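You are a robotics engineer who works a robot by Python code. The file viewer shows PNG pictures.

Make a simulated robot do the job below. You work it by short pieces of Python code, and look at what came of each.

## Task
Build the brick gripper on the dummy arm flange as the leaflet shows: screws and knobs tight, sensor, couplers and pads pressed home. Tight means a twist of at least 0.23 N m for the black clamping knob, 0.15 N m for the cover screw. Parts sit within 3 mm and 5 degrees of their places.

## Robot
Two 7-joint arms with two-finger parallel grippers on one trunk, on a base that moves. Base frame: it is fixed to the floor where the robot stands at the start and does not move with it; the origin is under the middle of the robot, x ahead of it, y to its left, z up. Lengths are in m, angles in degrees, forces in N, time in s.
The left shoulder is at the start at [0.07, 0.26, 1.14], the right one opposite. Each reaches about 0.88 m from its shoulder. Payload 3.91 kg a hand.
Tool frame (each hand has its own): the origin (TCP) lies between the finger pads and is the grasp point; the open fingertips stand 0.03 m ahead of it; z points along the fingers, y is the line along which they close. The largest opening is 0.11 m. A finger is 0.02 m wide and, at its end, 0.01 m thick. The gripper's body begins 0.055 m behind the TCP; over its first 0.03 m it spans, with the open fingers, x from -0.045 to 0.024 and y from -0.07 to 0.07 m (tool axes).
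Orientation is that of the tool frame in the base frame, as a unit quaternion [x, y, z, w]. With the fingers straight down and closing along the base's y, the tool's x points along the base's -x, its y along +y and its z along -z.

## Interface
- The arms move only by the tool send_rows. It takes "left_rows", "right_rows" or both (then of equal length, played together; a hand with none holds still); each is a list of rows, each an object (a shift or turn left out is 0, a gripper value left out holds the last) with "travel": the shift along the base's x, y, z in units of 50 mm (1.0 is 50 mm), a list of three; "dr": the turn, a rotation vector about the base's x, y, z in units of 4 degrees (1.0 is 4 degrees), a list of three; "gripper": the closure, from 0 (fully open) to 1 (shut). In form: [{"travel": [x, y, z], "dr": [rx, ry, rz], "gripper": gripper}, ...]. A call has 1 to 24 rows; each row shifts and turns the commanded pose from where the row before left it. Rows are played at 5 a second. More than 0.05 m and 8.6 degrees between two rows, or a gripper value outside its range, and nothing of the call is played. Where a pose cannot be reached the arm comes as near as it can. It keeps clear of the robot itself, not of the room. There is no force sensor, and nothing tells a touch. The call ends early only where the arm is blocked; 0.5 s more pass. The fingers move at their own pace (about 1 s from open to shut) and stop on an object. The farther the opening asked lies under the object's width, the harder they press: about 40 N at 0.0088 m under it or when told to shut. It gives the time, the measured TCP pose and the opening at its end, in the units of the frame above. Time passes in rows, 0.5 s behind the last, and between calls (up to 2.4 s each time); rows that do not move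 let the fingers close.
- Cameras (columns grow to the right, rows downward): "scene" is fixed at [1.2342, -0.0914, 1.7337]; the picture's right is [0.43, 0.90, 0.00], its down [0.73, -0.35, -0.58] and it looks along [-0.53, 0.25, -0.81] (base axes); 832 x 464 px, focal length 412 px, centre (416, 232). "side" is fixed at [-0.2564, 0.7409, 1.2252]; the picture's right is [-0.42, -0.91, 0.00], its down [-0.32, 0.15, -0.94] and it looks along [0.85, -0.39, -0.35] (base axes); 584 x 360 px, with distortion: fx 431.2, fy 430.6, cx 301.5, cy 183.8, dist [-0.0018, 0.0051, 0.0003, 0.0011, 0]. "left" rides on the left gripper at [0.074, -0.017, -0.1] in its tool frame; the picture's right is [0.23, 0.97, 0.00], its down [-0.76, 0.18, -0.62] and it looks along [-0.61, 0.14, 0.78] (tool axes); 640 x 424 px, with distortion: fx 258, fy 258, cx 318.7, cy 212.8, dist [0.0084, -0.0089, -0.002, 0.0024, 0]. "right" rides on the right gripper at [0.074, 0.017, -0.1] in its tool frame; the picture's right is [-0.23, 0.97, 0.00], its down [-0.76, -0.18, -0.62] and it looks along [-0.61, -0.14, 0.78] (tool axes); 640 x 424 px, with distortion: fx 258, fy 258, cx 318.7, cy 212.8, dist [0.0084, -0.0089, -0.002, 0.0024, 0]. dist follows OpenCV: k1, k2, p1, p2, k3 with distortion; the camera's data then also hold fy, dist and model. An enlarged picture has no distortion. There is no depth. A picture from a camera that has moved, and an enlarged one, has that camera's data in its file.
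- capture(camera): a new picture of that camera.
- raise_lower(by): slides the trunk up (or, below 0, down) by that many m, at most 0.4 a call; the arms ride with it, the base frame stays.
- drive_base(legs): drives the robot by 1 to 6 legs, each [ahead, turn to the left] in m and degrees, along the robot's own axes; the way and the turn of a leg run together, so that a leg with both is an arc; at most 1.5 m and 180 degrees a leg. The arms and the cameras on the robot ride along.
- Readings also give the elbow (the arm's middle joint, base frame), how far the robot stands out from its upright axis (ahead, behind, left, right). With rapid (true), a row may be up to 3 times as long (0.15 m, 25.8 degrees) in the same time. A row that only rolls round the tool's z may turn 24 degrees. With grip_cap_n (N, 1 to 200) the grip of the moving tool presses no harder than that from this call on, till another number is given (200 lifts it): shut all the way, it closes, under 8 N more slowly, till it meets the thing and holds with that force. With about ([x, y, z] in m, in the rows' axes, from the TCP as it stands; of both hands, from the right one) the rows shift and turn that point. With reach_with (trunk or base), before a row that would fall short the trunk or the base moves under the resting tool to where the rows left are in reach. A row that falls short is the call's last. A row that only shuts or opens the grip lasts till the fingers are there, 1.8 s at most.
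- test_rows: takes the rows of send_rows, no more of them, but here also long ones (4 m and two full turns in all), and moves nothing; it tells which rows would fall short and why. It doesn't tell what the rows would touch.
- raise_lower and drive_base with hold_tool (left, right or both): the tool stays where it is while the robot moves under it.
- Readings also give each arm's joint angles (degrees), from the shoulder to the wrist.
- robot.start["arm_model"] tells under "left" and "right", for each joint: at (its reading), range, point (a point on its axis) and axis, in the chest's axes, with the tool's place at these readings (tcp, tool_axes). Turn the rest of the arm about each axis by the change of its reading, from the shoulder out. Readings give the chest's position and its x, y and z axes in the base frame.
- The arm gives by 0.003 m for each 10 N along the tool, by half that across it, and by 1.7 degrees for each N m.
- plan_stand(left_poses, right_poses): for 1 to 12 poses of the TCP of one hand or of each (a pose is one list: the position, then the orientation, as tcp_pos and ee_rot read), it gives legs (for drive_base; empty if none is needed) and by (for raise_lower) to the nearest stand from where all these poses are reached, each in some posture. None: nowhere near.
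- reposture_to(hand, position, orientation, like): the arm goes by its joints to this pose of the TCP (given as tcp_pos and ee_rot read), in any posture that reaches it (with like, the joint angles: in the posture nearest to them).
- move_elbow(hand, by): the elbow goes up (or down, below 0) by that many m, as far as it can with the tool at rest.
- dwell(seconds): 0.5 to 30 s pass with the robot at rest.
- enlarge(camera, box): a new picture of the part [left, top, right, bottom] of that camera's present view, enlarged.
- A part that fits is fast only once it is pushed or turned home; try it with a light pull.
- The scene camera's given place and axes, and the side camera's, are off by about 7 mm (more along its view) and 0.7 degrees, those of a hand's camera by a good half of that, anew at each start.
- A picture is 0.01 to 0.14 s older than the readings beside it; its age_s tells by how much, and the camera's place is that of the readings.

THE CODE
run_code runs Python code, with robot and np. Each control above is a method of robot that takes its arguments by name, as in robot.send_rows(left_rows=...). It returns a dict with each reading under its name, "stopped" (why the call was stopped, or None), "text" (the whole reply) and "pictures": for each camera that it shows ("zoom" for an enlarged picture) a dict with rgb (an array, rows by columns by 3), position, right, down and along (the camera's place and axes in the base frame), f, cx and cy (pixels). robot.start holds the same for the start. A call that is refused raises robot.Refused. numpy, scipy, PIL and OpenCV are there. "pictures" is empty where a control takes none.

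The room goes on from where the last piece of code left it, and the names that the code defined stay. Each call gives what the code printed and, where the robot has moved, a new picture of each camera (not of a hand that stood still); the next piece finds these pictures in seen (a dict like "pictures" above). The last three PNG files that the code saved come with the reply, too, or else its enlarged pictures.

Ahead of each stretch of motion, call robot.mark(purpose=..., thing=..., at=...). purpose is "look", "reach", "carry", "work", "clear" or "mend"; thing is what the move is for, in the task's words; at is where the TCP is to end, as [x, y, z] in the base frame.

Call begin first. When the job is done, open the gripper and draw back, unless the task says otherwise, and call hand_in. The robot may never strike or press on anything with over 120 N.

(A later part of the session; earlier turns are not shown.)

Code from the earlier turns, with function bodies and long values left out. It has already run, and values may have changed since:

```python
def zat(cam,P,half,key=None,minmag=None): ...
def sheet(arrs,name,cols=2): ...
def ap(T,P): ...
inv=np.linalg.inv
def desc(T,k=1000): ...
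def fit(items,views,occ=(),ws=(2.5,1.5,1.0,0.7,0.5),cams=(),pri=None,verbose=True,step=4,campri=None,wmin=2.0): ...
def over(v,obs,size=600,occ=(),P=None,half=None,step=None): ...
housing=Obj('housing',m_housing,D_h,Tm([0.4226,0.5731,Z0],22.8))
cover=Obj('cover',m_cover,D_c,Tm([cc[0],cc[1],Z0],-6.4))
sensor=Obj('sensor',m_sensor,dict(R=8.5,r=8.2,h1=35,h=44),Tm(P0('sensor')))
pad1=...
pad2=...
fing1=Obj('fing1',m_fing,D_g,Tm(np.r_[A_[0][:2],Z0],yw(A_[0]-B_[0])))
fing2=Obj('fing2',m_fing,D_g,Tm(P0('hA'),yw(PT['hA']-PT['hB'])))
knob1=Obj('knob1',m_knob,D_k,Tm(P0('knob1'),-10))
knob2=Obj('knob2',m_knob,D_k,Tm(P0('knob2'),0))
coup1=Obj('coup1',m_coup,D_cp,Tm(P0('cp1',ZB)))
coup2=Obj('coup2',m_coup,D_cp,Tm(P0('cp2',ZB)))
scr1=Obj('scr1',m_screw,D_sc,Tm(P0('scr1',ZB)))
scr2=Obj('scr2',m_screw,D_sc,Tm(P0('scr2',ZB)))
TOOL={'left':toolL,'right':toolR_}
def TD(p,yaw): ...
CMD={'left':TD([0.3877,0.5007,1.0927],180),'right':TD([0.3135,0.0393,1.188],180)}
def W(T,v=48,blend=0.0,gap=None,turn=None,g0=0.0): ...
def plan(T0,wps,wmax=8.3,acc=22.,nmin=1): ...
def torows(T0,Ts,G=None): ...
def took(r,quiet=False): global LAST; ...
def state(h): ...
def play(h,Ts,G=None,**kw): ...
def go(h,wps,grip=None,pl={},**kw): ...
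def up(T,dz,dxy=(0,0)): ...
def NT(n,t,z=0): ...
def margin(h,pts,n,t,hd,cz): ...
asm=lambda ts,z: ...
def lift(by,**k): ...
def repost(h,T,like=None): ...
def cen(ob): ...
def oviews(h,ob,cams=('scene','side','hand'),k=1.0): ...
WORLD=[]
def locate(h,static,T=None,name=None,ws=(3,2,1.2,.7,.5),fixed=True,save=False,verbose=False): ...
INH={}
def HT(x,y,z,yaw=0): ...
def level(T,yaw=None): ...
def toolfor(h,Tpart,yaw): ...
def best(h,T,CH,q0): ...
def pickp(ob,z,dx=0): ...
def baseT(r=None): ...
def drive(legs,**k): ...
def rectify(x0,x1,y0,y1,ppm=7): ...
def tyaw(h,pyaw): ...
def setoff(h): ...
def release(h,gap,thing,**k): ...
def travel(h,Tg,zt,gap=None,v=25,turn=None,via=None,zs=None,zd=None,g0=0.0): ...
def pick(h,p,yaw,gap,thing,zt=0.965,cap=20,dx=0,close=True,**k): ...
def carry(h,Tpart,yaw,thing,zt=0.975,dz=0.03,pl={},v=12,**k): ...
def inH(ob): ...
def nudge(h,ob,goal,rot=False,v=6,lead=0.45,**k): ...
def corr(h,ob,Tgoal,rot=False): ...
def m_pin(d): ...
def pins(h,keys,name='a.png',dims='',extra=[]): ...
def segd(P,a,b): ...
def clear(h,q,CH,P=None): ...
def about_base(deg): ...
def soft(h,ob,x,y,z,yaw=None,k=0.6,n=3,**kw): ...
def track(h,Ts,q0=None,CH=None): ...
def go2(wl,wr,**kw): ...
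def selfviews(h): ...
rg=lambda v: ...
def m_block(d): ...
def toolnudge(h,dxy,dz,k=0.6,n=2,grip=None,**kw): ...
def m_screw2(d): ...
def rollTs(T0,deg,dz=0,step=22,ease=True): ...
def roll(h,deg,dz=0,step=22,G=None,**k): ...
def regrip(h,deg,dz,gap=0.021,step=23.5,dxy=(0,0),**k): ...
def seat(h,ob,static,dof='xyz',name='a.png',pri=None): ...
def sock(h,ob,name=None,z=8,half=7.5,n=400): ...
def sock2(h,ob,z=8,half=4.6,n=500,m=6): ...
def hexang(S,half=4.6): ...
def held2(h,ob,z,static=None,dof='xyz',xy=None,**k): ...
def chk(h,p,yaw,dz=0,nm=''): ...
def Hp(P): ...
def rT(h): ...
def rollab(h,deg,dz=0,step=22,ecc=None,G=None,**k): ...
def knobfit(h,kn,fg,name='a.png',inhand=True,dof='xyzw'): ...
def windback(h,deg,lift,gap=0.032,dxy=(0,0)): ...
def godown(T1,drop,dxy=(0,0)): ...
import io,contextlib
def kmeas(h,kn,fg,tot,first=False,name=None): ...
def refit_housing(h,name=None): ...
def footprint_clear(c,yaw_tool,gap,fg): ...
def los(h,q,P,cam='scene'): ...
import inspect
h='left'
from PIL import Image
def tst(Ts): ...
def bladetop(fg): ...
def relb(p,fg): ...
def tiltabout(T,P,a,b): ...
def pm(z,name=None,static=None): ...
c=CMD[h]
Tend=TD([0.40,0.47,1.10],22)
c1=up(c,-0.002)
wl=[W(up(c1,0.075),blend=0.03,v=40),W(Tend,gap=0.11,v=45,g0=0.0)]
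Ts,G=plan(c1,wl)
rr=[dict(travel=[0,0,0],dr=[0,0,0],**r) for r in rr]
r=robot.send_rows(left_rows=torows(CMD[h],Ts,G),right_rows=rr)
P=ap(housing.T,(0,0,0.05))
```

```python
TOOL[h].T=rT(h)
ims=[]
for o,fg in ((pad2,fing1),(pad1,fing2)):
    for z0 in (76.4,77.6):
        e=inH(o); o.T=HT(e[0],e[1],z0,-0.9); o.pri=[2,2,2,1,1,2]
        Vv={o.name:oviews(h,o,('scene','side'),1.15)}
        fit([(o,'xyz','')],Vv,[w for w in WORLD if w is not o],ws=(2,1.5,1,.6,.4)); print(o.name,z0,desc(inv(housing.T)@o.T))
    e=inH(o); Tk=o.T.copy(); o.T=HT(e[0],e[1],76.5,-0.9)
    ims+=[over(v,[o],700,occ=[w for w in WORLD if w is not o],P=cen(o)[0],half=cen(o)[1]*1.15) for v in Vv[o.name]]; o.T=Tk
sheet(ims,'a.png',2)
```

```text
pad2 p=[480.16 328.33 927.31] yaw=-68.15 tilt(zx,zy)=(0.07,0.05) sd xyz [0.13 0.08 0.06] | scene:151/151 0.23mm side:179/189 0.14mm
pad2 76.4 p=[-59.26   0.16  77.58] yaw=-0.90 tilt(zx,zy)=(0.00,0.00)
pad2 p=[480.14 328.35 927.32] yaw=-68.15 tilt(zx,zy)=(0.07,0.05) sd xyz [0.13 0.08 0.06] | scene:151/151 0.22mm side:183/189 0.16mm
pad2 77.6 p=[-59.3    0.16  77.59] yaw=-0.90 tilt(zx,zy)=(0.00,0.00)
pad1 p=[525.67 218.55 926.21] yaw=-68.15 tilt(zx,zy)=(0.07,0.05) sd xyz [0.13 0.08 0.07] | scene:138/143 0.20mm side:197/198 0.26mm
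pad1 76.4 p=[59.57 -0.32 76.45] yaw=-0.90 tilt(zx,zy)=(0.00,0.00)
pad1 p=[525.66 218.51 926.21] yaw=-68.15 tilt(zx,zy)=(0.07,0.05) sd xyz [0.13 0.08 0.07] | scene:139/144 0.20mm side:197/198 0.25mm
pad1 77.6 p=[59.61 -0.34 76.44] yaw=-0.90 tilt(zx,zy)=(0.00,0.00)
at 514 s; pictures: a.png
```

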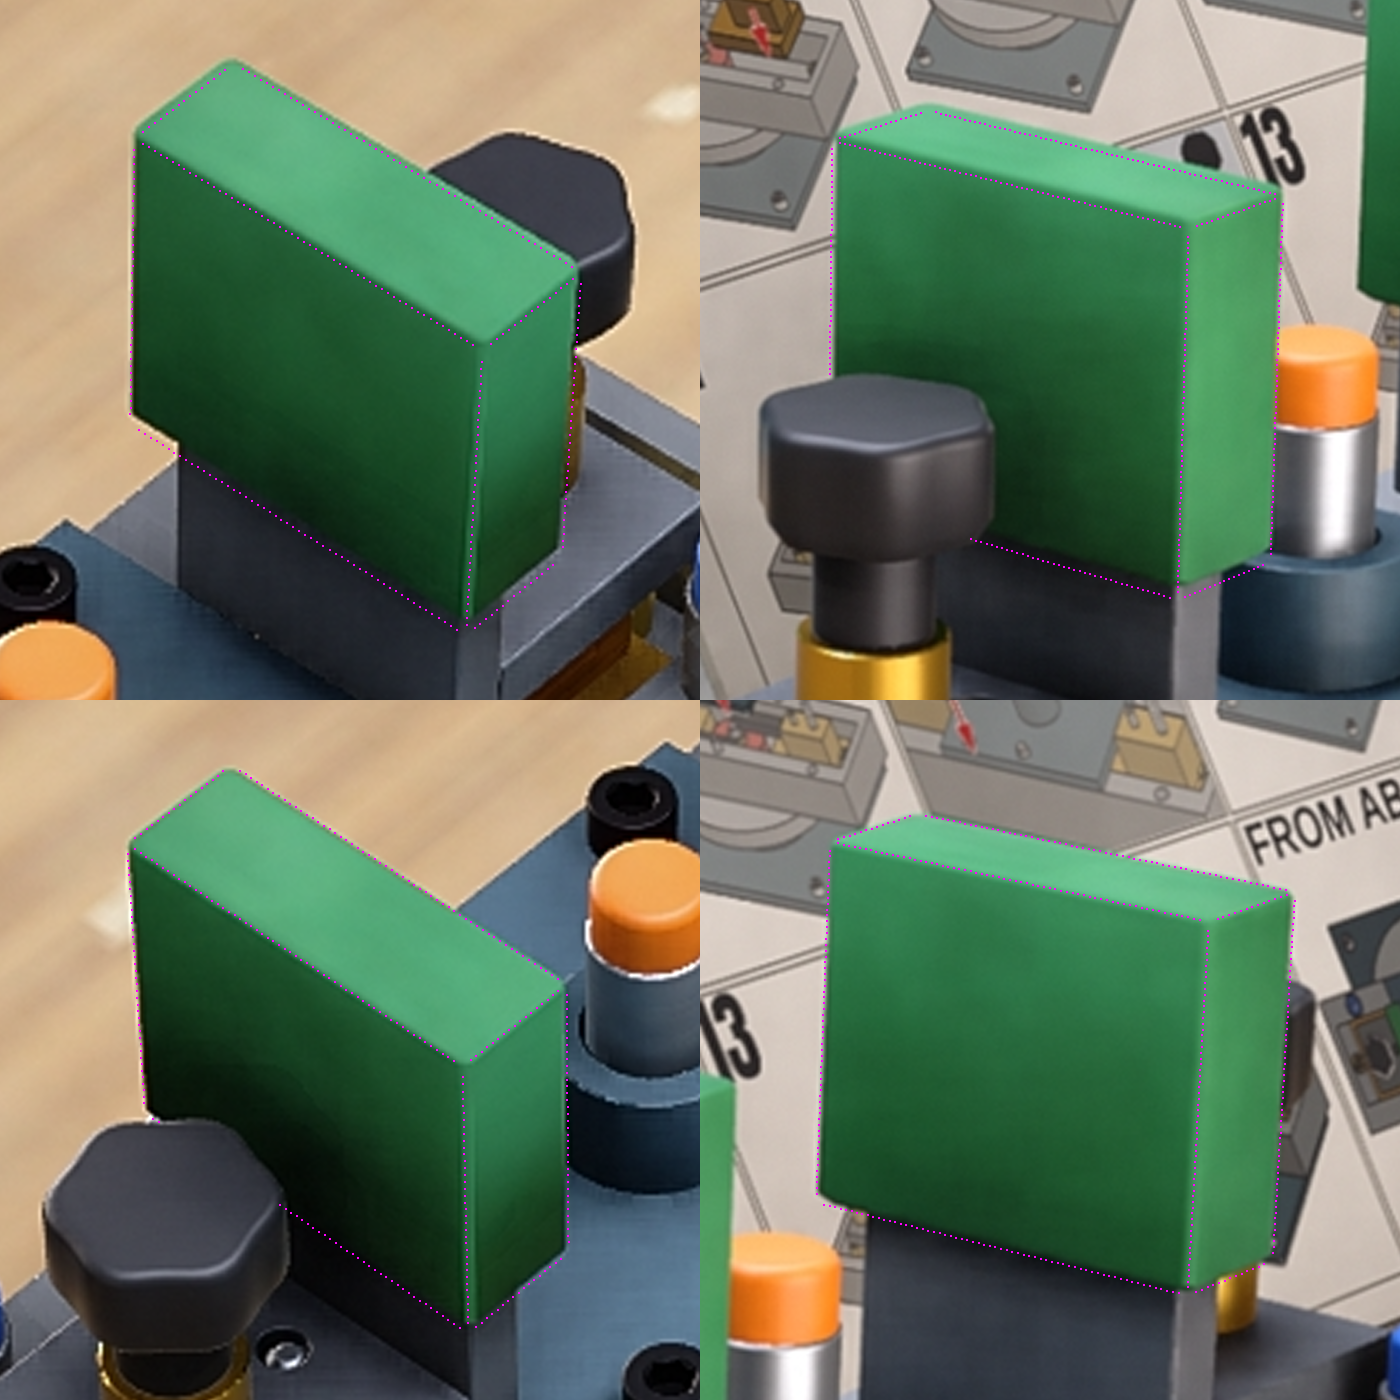

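```python
for o in (coup1,coup2,sensor,cover,housing,scr1): print(o.name,{k:round(float(v),2) for k,v in o.d.items()}, np.round(inH(o),2))
ims=[]
for o in (coup1,coup2,sensor):
    P=ap(o.T,(0,0,0.012 if o is not sensor else 0.025))
    for cam in ('side','scene'):
        v=zat(cam,P,0.022 if o is not sensor else 0.032); ims.append(over(v,[],600,P=P,half=0.024 if o is not sensor else 0.035))
sheet([ims[i] for i in (0,2,4,1,3,5)],'a.png',3)
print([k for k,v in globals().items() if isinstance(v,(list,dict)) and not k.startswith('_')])
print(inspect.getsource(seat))
```

```text
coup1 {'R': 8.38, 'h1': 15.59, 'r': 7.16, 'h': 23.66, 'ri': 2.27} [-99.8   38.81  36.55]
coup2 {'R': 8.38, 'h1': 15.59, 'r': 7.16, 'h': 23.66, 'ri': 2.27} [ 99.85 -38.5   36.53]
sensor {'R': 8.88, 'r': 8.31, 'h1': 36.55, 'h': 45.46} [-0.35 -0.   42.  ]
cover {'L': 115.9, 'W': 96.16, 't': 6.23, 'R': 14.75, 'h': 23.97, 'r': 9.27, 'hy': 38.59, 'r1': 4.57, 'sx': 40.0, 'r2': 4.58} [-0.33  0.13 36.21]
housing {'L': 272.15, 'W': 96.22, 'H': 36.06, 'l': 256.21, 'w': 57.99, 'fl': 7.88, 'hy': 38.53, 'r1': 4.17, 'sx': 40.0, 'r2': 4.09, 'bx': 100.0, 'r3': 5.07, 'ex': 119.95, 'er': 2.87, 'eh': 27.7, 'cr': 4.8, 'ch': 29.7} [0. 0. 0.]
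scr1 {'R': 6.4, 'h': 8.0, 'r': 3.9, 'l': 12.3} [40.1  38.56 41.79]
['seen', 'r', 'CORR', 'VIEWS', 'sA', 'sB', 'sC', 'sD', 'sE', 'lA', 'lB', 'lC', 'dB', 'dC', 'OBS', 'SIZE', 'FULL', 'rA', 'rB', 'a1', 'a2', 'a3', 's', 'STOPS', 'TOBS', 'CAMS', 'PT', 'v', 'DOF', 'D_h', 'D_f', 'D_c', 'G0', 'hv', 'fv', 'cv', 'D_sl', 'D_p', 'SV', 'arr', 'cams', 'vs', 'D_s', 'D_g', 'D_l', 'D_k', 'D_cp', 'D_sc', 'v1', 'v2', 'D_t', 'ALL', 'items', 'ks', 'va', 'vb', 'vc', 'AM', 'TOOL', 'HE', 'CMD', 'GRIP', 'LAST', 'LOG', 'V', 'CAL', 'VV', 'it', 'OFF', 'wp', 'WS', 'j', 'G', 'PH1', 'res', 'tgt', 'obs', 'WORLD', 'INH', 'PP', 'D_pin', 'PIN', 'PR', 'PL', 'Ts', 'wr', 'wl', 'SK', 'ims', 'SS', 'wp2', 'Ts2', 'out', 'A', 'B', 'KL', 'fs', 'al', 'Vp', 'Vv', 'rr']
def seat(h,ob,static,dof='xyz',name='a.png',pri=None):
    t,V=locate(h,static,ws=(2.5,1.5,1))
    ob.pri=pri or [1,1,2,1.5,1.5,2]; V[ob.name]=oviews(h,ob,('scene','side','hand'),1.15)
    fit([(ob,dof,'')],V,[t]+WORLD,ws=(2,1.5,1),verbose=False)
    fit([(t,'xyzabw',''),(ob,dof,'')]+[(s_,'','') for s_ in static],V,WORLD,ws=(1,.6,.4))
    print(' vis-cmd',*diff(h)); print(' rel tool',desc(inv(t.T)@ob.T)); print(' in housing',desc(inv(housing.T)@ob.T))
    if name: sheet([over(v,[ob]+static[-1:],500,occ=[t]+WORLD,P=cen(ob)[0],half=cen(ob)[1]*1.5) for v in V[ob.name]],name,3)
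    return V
at 514 s; pictures: a.png
```

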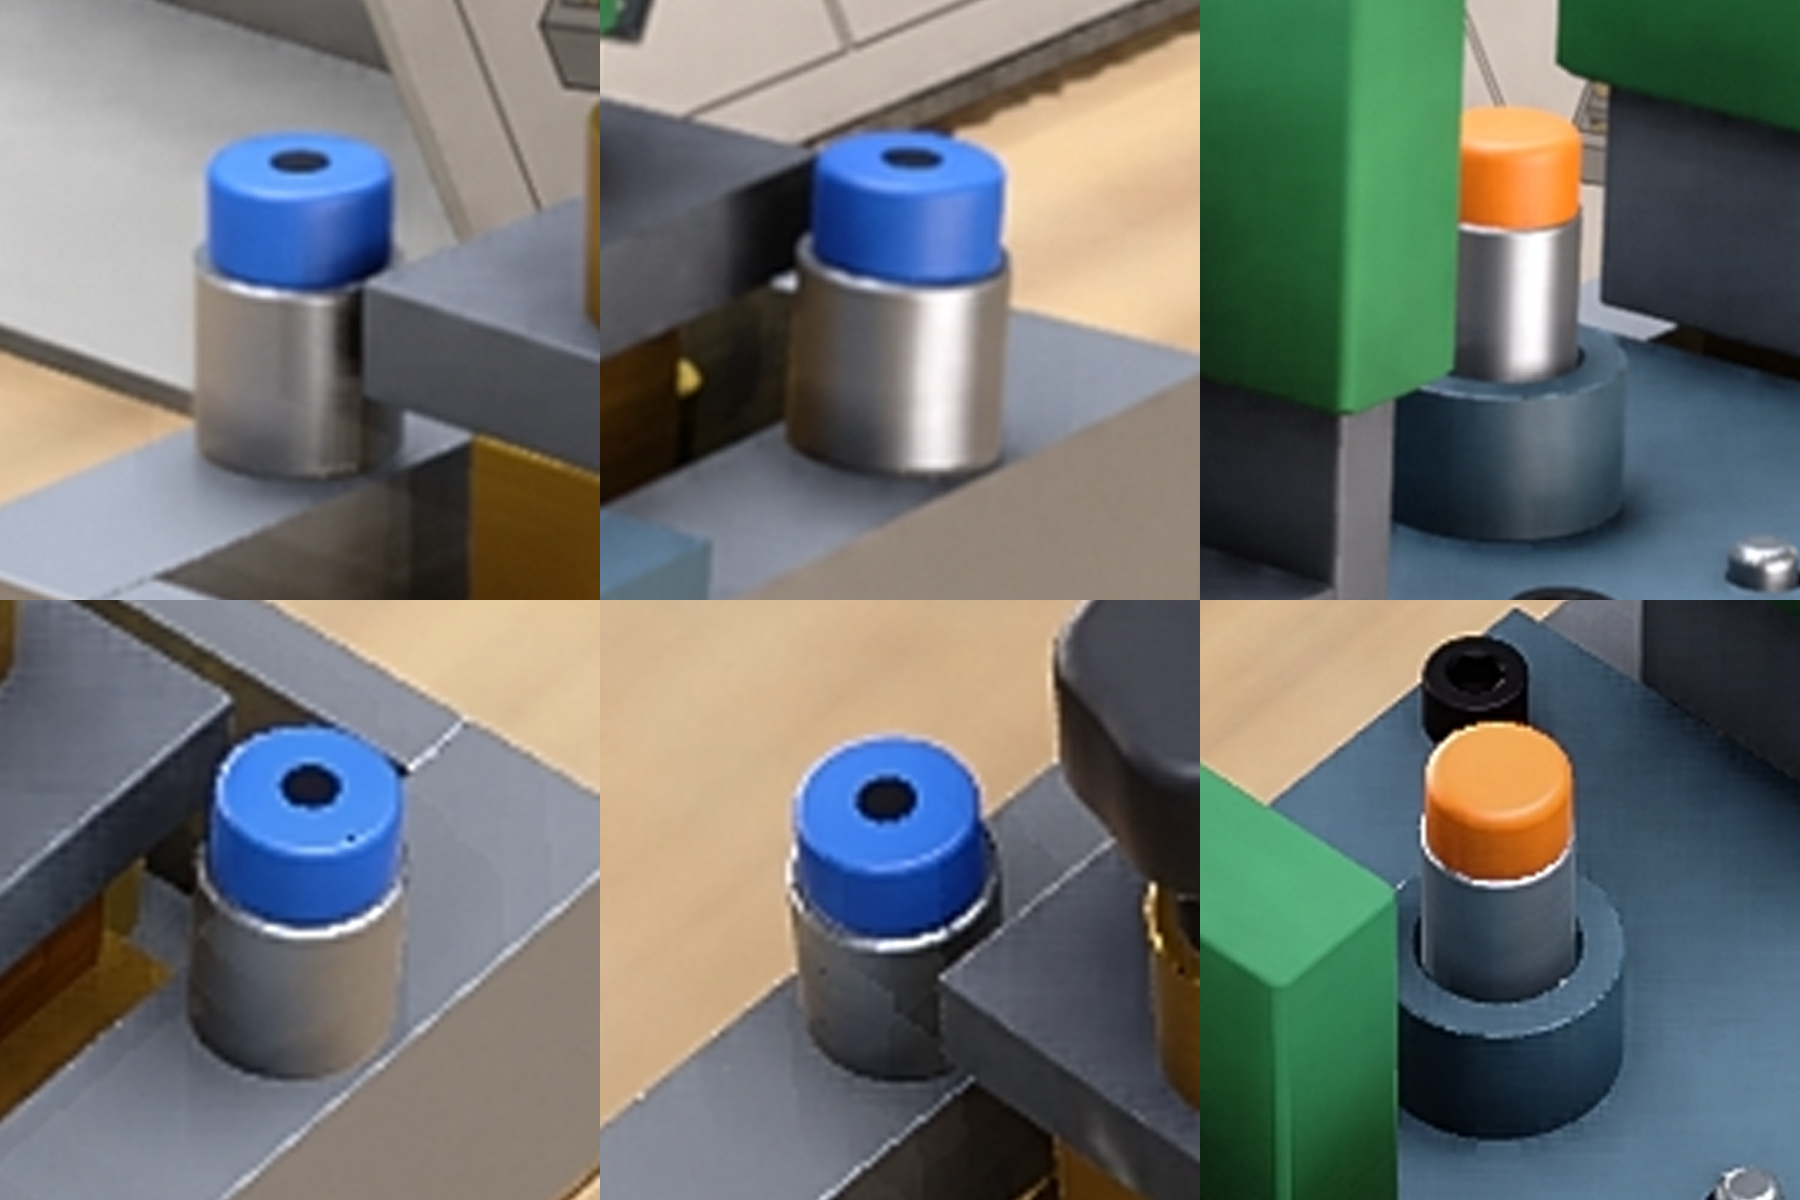

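```python
WORLD.remove(pad2)
Tg=up(c1,0.0005)
robot.mark(purpose='mend',thing='green pad',at=[float(x) for x in Tg[:3,3]])
wp=[W(up(Tg,0.06),blend=0.03,gap=0.033,v=45),W(Tg,v=20)]
go(h,wp)
t,V=locate(h,[housing,cover,pad1],T=rT(h),name=None)
print('pad rel tool',desc(inv(t.T)@pad2.T))
```

```text
9 rows
left t=516.5 read-cmd mm [-1.7 -1.9 -0.7] deg [ 0.04 -0.23 -0.09] gap 32.5 q [93.7, 1.8, -115.4, 112.5, -65.1, -6.1, -9.5] elbow [0.3629, 0.4998, 1.3558] chest z 1.3438
tool p=[481.53 328.5  986.2 ] yaw=21.82 tilt(zx,zy)=(0.16,-0.08) vis-cmd [-3.06 -1.52 -0.74] [-0.08 -0.16 -0.05]
pad rel tool p=[-1.46 -0.52 58.88] yaw=89.97 tilt(zx,zy)=(0.20,0.12)
at 517 s; pictures: scene, left, side, 2596_zoom.png, 2597_zoom.png, 2598_zoom.png
```

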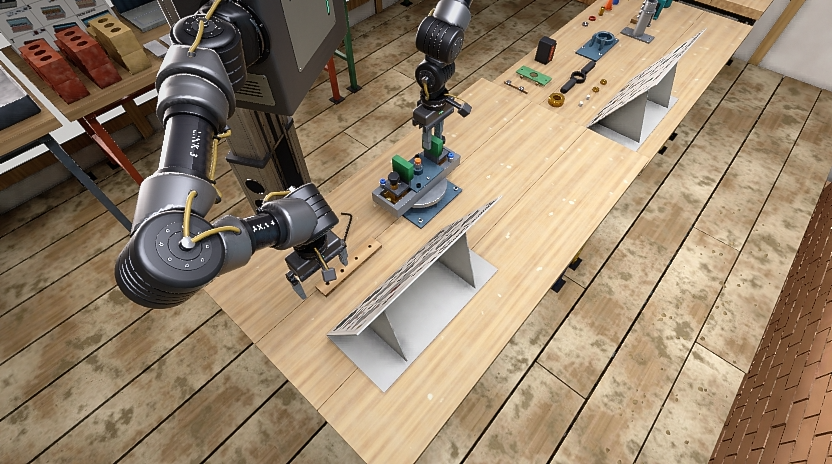

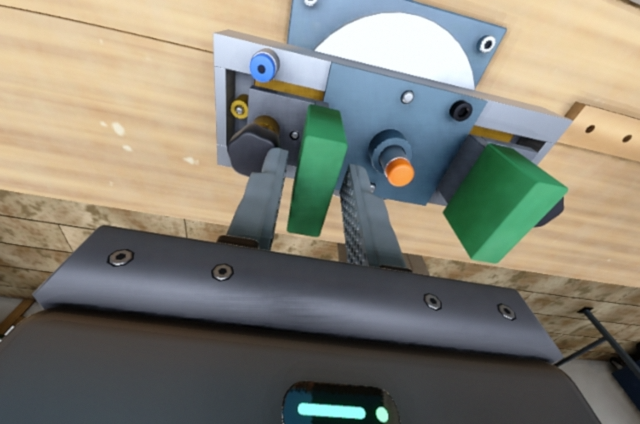

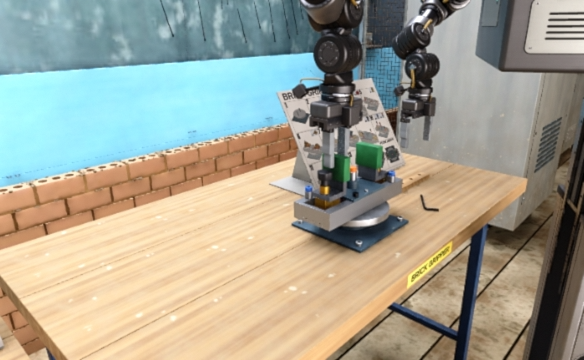

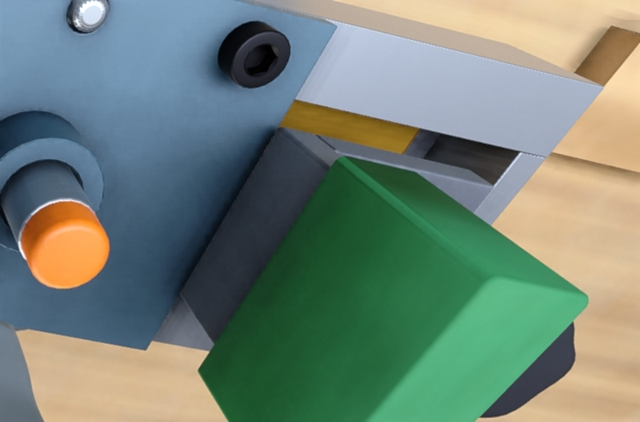

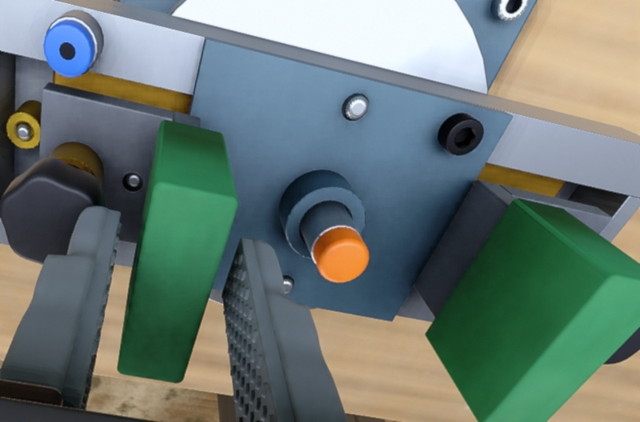

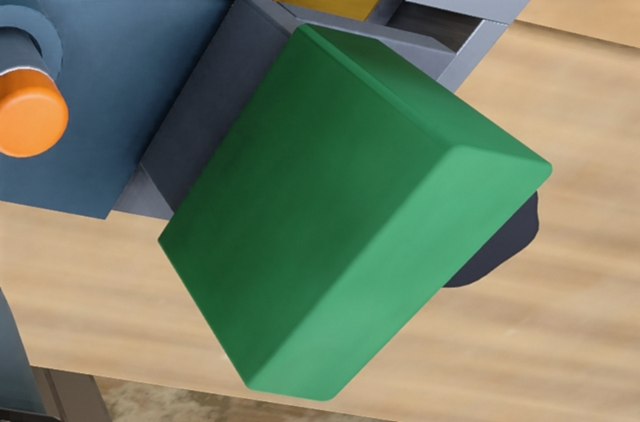

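```python
c=CMD[h]
play(h,[c,up(c,0.004),up(c,0.014),up(c,0.029),up(c,0.042),up(c,0.0485)][:1],[0.0],grip_cap_n=200)
play(h,[up(c,z) for z in (0.004,0.014,0.029,0.042,0.0485)])
pm(126.0,'a.png'); relb(pad2,fing1); print(desc(INH[h]))
```

```text
left t=517.3 read-cmd mm [-1.6 -1.8 -0.8] deg [ 0.04 -0.23 -0.09] gap 19.0 q [93.7, 1.8, -115.4, 112.4, -65.1, -6.1, -9.5] elbow [0.3629, 0.4998, 1.3558] chest z 1.3437
left t=518.7 read-cmd mm [-1.  -2.6  1.1] deg [ 0.04 -0.23 -0.09] gap 19.0 q [100.2, 2.6, -111.9, 116.5, -66.3, -0.3, -6.1] elbow [0.3542, 0.5032, 1.4008] chest z 1.3413
tool z 1035.04 vis-cmd [-2.78 -1.78 -0.41] [-0.03 -0.17 -0.08] pad p=[-58.91   0.24 126.72] yaw=-0.75 tilt(zx,zy)=(0.49,0.35)
 pad rel blade top p=[-0.38 -0.34  5.17] yaw=-179.81 tilt(zx,zy)=(-0.22,0.01)
p=[-1.49 -0.45 58.57] yaw=89.80 tilt(zx,zy)=(0.59,0.55)
at 519 s; pictures: scene, left, side, a.png
```

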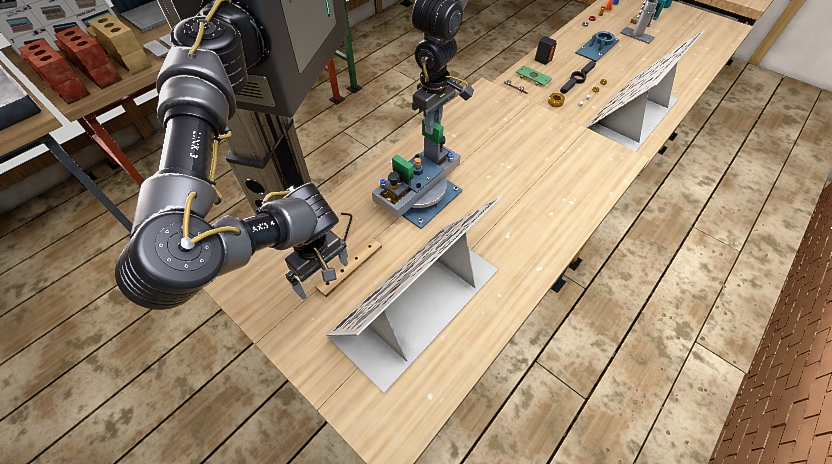

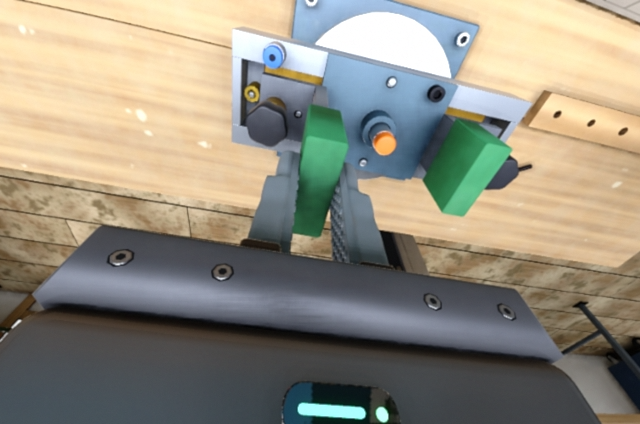

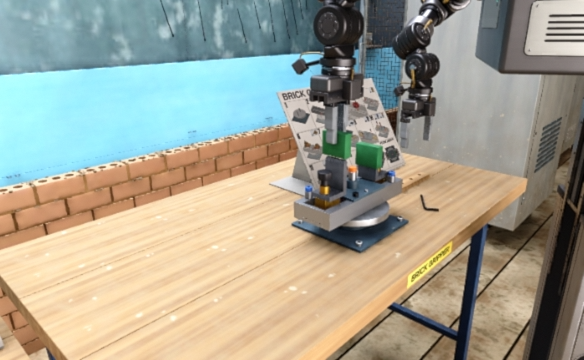

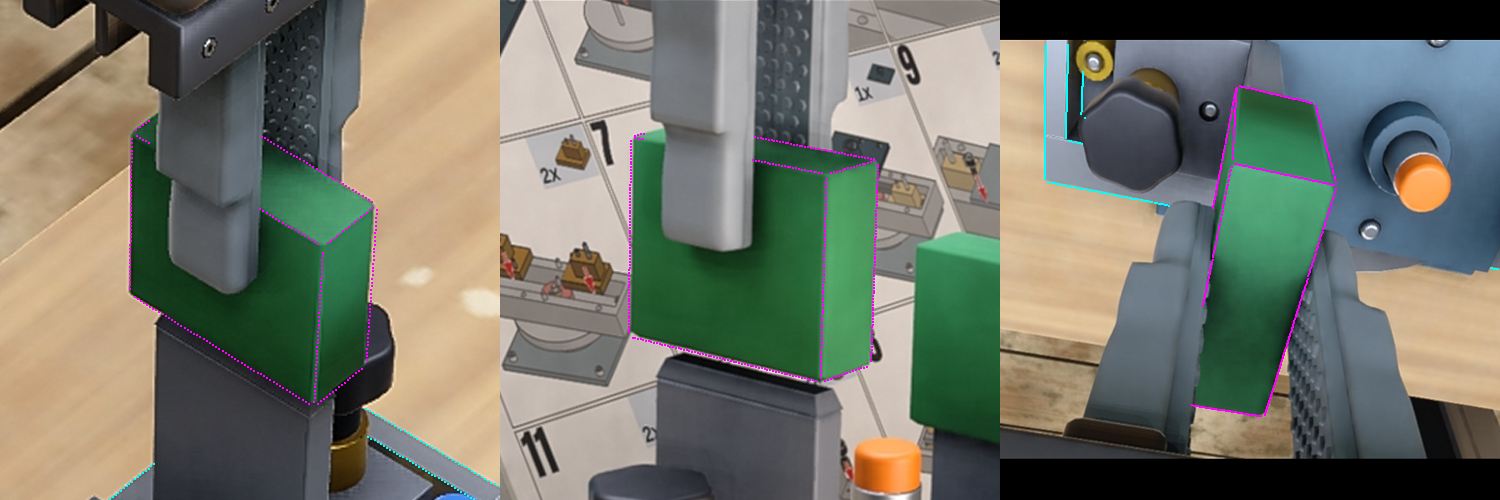

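```python
c=up(CMD[h],0,(housing.T[:3,:3]@np.array([-0.0002,-0.0002,0]))[:2]); p=c[:3,3]
robot.mark(purpose='work',thing='green pad',at=[float(p[0]),float(p[1]),float(p[2]-0.050)])
play(h,[up(c,-z) for z in (0.003,0.008,0.016,0.026,0.036,0.044,0.050,0.054,0.0575,0.0595,0.0595)])
pm(76.5,'a.png'); relb(pad2,fing1)
```

```text
left t=521.1 read-cmd mm [-1.9 -1.9 10.2] deg [ 0.04 -0.23 -0.09] gap 19.0 q [93.9, 1.9, -115.6, 112.2, -64.7, -5.8, -9.8] elbow [0.3622, 0.5023, 1.3517] chest z 1.3407
tool z 984.84 vis-cmd [-3.37 -1.44  8.89] [-0.02 -0.24 -0.02] pad p=[-59.55  -0.25  76.5 ] yaw=-0.66 tilt(zx,zy)=(0.30,0.26)
 pad rel blade top p=[  0.03  -0.17 -45.06] yaw=-179.72 tilt(zx,zy)=(-0.04,0.11)
at 521 s; pictures: scene, left, side, a.png
```

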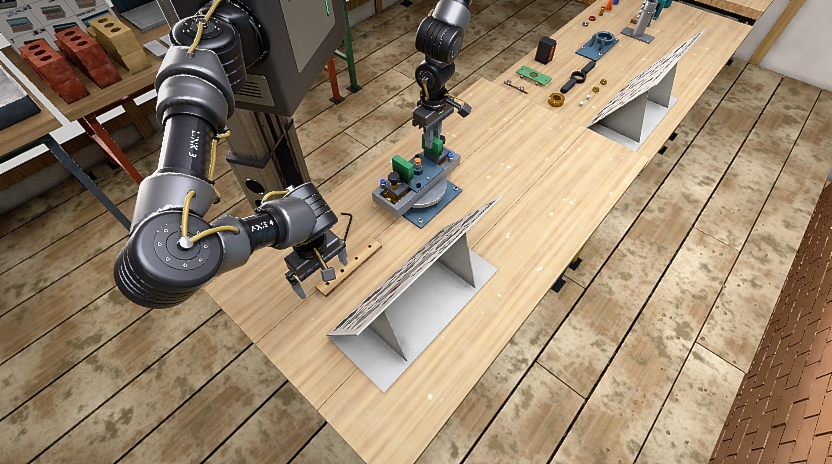

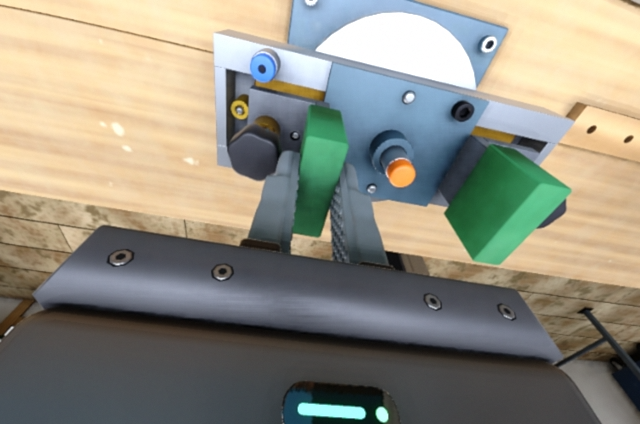

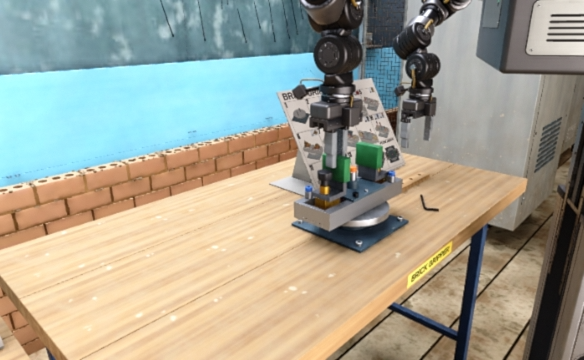

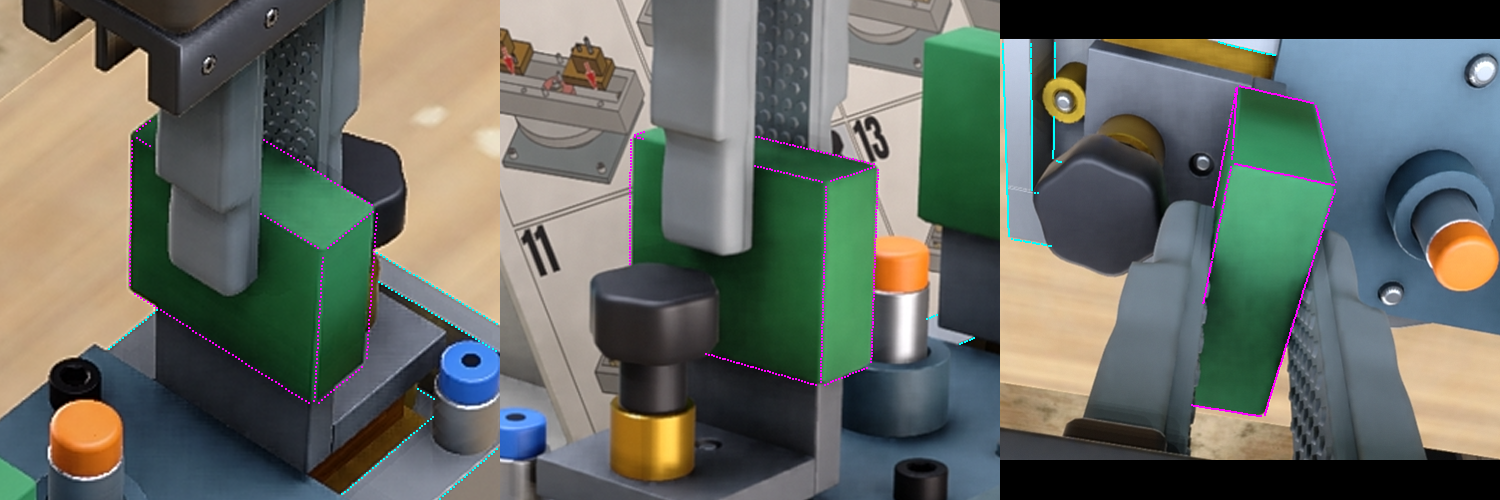

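```python
c=CMD[h]; play(h,[up(c,z) for z in (0.004,0.0075,0.009,0.0098,0.0098,0.0098)]); pm(76.8,'a.png'); relb(pad2,fing1)
```

```text
left t=522.3 read-cmd mm [-1.9 -1.8  0.4] deg [-0.07 -0.25 -0.09] gap 19.0 q [94.0, 1.9, -115.5, 112.7, -64.9, -5.9, -9.3] elbow [0.3622, 0.5023, 1.3517] chest z 1.3404
tool z 984.88 vis-cmd [-3.33 -1.35 -0.87] [-0.08 -0.2  -0.01] pad p=[-59.54  -0.23  76.53] yaw=-0.62 tilt(zx,zy)=(0.24,0.30)
 pad rel blade top p=[  0.02  -0.19 -45.03] yaw=-179.69 tilt(zx,zy)=(0.02,0.07)
at 522 s; pictures: scene, side, a.png
```

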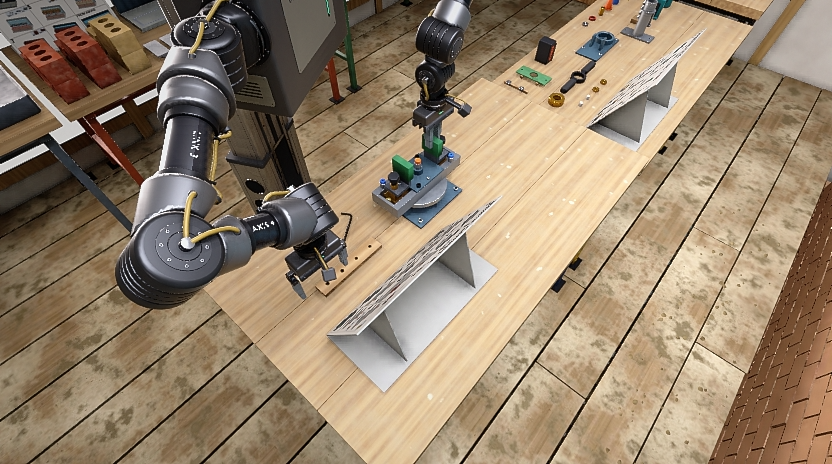

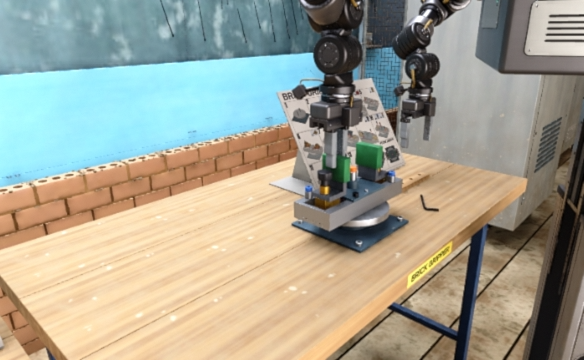

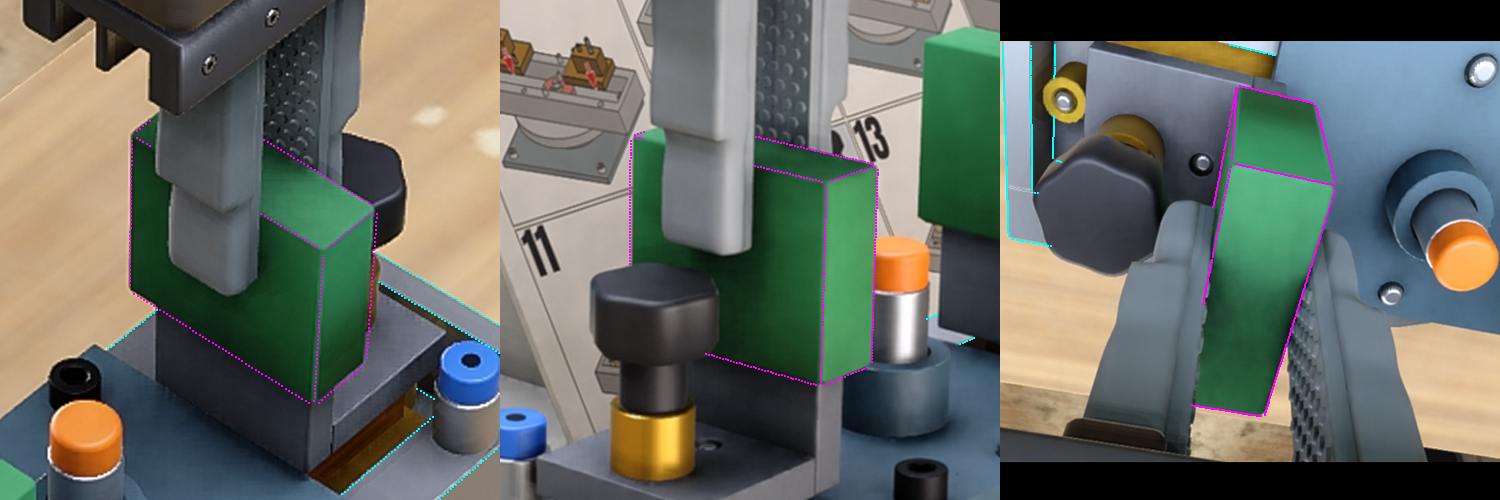

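```python
robot.mark(purpose='clear',thing='green pad',at=[0.40,0.47,1.10])
c=up(CMD[h],-0.0009); play(h,[c,c],[None,0.031])
pm(76.9,'a.png'); relb(pad2,fing1)
```

```text
left t=523.0 read-cmd mm [-1.5 -1.8  1.3] deg [-0.07 -0.25 -0.09] gap 31.0 q [94.0, 1.9, -115.5, 112.6, -64.9, -5.9, -9.4] elbow [0.3622, 0.5023, 1.3517] chest z 1.3404
tool z 984.89 vis-cmd [-2.91 -1.36  0.04] [-0.09 -0.2   0.01] pad p=[-59.46  -0.22  76.54] yaw=-0.52 tilt(zx,zy)=(0.09,0.28)
 pad rel blade top p=[ -0.06  -0.19 -45.02] yaw=-179.58 tilt(zx,zy)=(0.17,0.09)
at 523 s; pictures: scene, left, side, a.png
```

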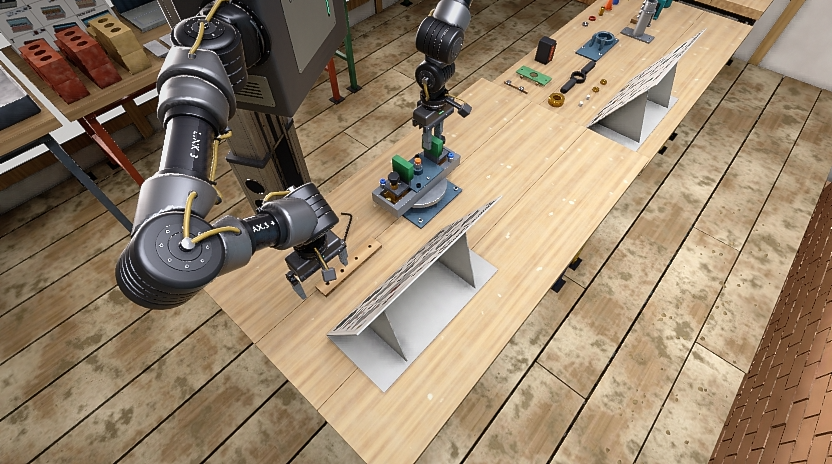

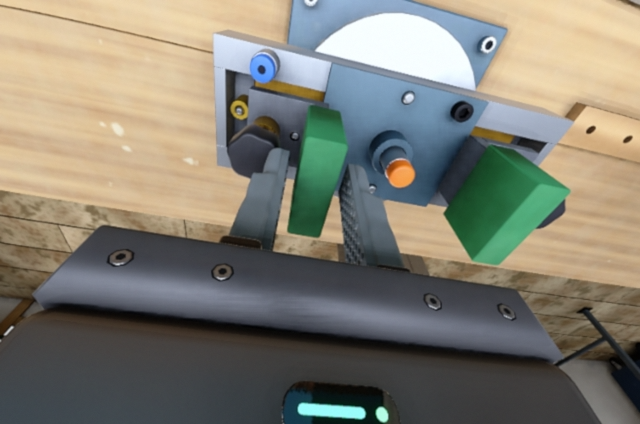

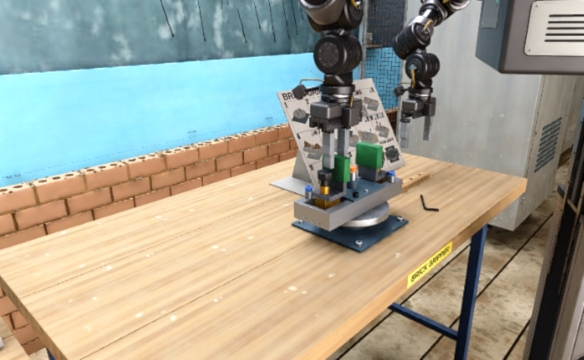

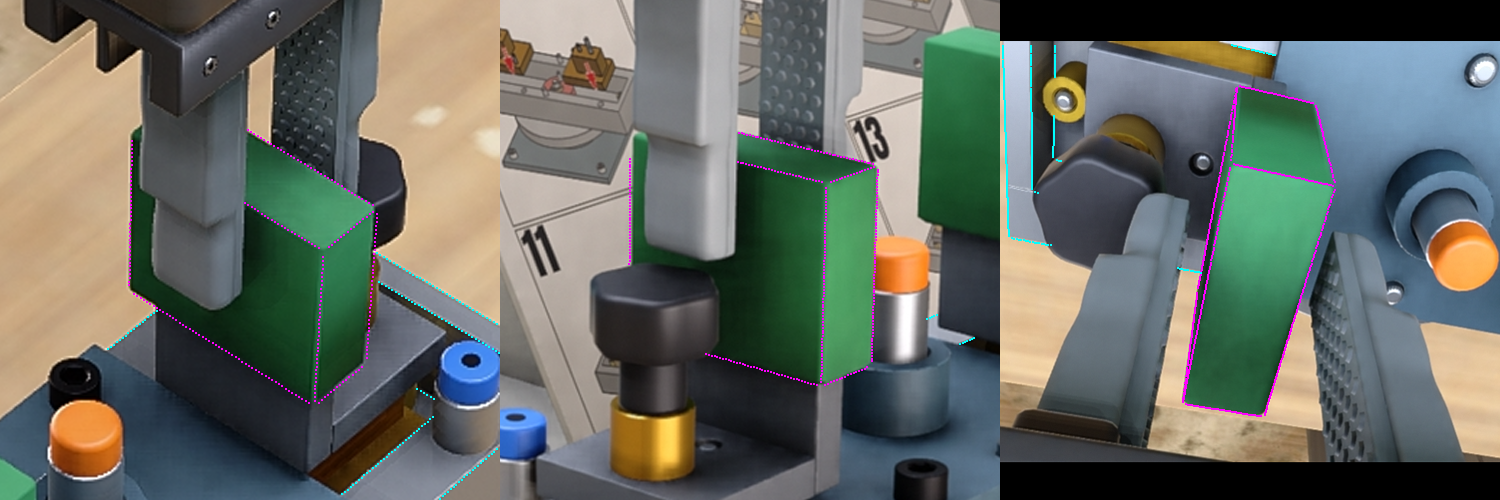

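```python
wl=[W(up(CMD[h],0.075),blend=0.03,v=40),W(Tend,gap=0.11,v=45,g0=0.0)]
go(h,wl)
TOOL[h].T=rT(h)
if pad2 not in WORLD: WORLD.append(pad2)
for o in (pad1,pad2,fing1,fing2,knob1,knob2,sensor,coup1,coup2,scr1,scr2,cover,housing):
    T0=o.T.copy(); o.pri=[1.5,1.5,1.5,.7,.7,1]
    Vv={o.name:oviews(h,o,('scene','side'),1.15)}
    with contextlib.redirect_stdout(io.StringIO()): fit([(o,'xyzabw' if o in (pad1,pad2,fing1,fing2) else 'xyz','')],Vv,[w for w in WORLD if w is not o],ws=(2,1.5,1,.6))
    print(o.name,desc(inv(housing.T)@o.T),' moved',np.round((o.T[:3,3]-T0[:3,3])*1000,2)); o.T=T0
P=ap(housing.T,(0,0,0.05))
sheet([over(v,[],900,P=P,half=0.16) for v in (zat('side',P,0.16),zat('scene',P,0.16))],'b.png',2)
a=robot.start['pictures']['scene']['rgb']; b=robot.capture(camera='scene')['pictures']['scene']['rgb']
Image.fromarray(np.vstack([a,b])).resize((1248,1392)).save('c.png')
```

```text
8 rows
left t=525.1 read-cmd mm [-1.  -2.9 -0.7] deg [-0.13  0.09 -0.1 ] gap 109.9 q [109.9, 27.8, -114.5, 121.6, -68.4, 7.5, -26.5] elbow [0.2028, 0.5751, 1.4483] chest z 1.3413
pad1 p=[59.72 -0.33 76.44] yaw=-1.58 tilt(zx,zy)=(-0.19,0.02)  moved [ 0.05 -0.1   0.  ]
pad2 p=[-59.45  -0.44  76.44] yaw=-1.61 tilt(zx,zy)=(0.14,0.12)  moved [-0.19 -0.1  -0.11]
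fing1 p=[-95.57  -0.08  46.13] yaw=179.37 tilt(zx,zy)=(-0.08,0.33)  moved [ 0.   -0.17  0.04]
fing2 p=[95.86 -0.42 46.38] yaw=-0.77 tilt(zx,zy)=(0.25,-0.22)  moved [ 0.11  0.14 -0.01]
knob1 p=[-94.82   0.38  55.53] yaw=53.49 tilt(zx,zy)=(-0.72,-0.30)  moved [-0.39  0.2  -0.17]
knob2 p=[95.08 -0.44 55.6 ] yaw=-113.02 tilt(zx,zy)=(0.00,0.00)  moved [-0.19  0.33 -0.2 ]
sensor p=[-0.04 -0.12 42.15] yaw=-0.00 tilt(zx,zy)=(0.00,0.00)  moved [ 0.01 -0.34  0.15]
coup1 p=[-99.98  38.7   36.54] yaw=66.94 tilt(zx,zy)=(-0.29,-0.54)  moved [-0.17  0.12 -0.01]
coup2 p=[100.26 -38.33  36.47] yaw=67.32 tilt(zx,zy)=(-0.20,-0.17)  moved [ 0.32 -0.31 -0.06]
scr1 p=[39.97 38.58 41.83] yaw=-0.00 tilt(zx,zy)=(0.00,0.00)  moved [-0.03  0.13  0.04]
scr2 p=[-40.07 -38.54  41.73] yaw=-0.00 tilt(zx,zy)=(0.00,0.00)  moved [ 0.03  0.09 -0.07]
cover p=[ 0.03  0.01 35.97] yaw=0.01 tilt(zx,zy)=(0.15,0.00)  moved [ 0.03 -0.39 -0.24]
housing p=[-0. -0.  0.] yaw=0.00 tilt(zx,zy)=(0.00,0.00)  moved [ 0.02 -0.05  0.11]
at 525 s; pictures: scene, left, side, b.png, c.png
```

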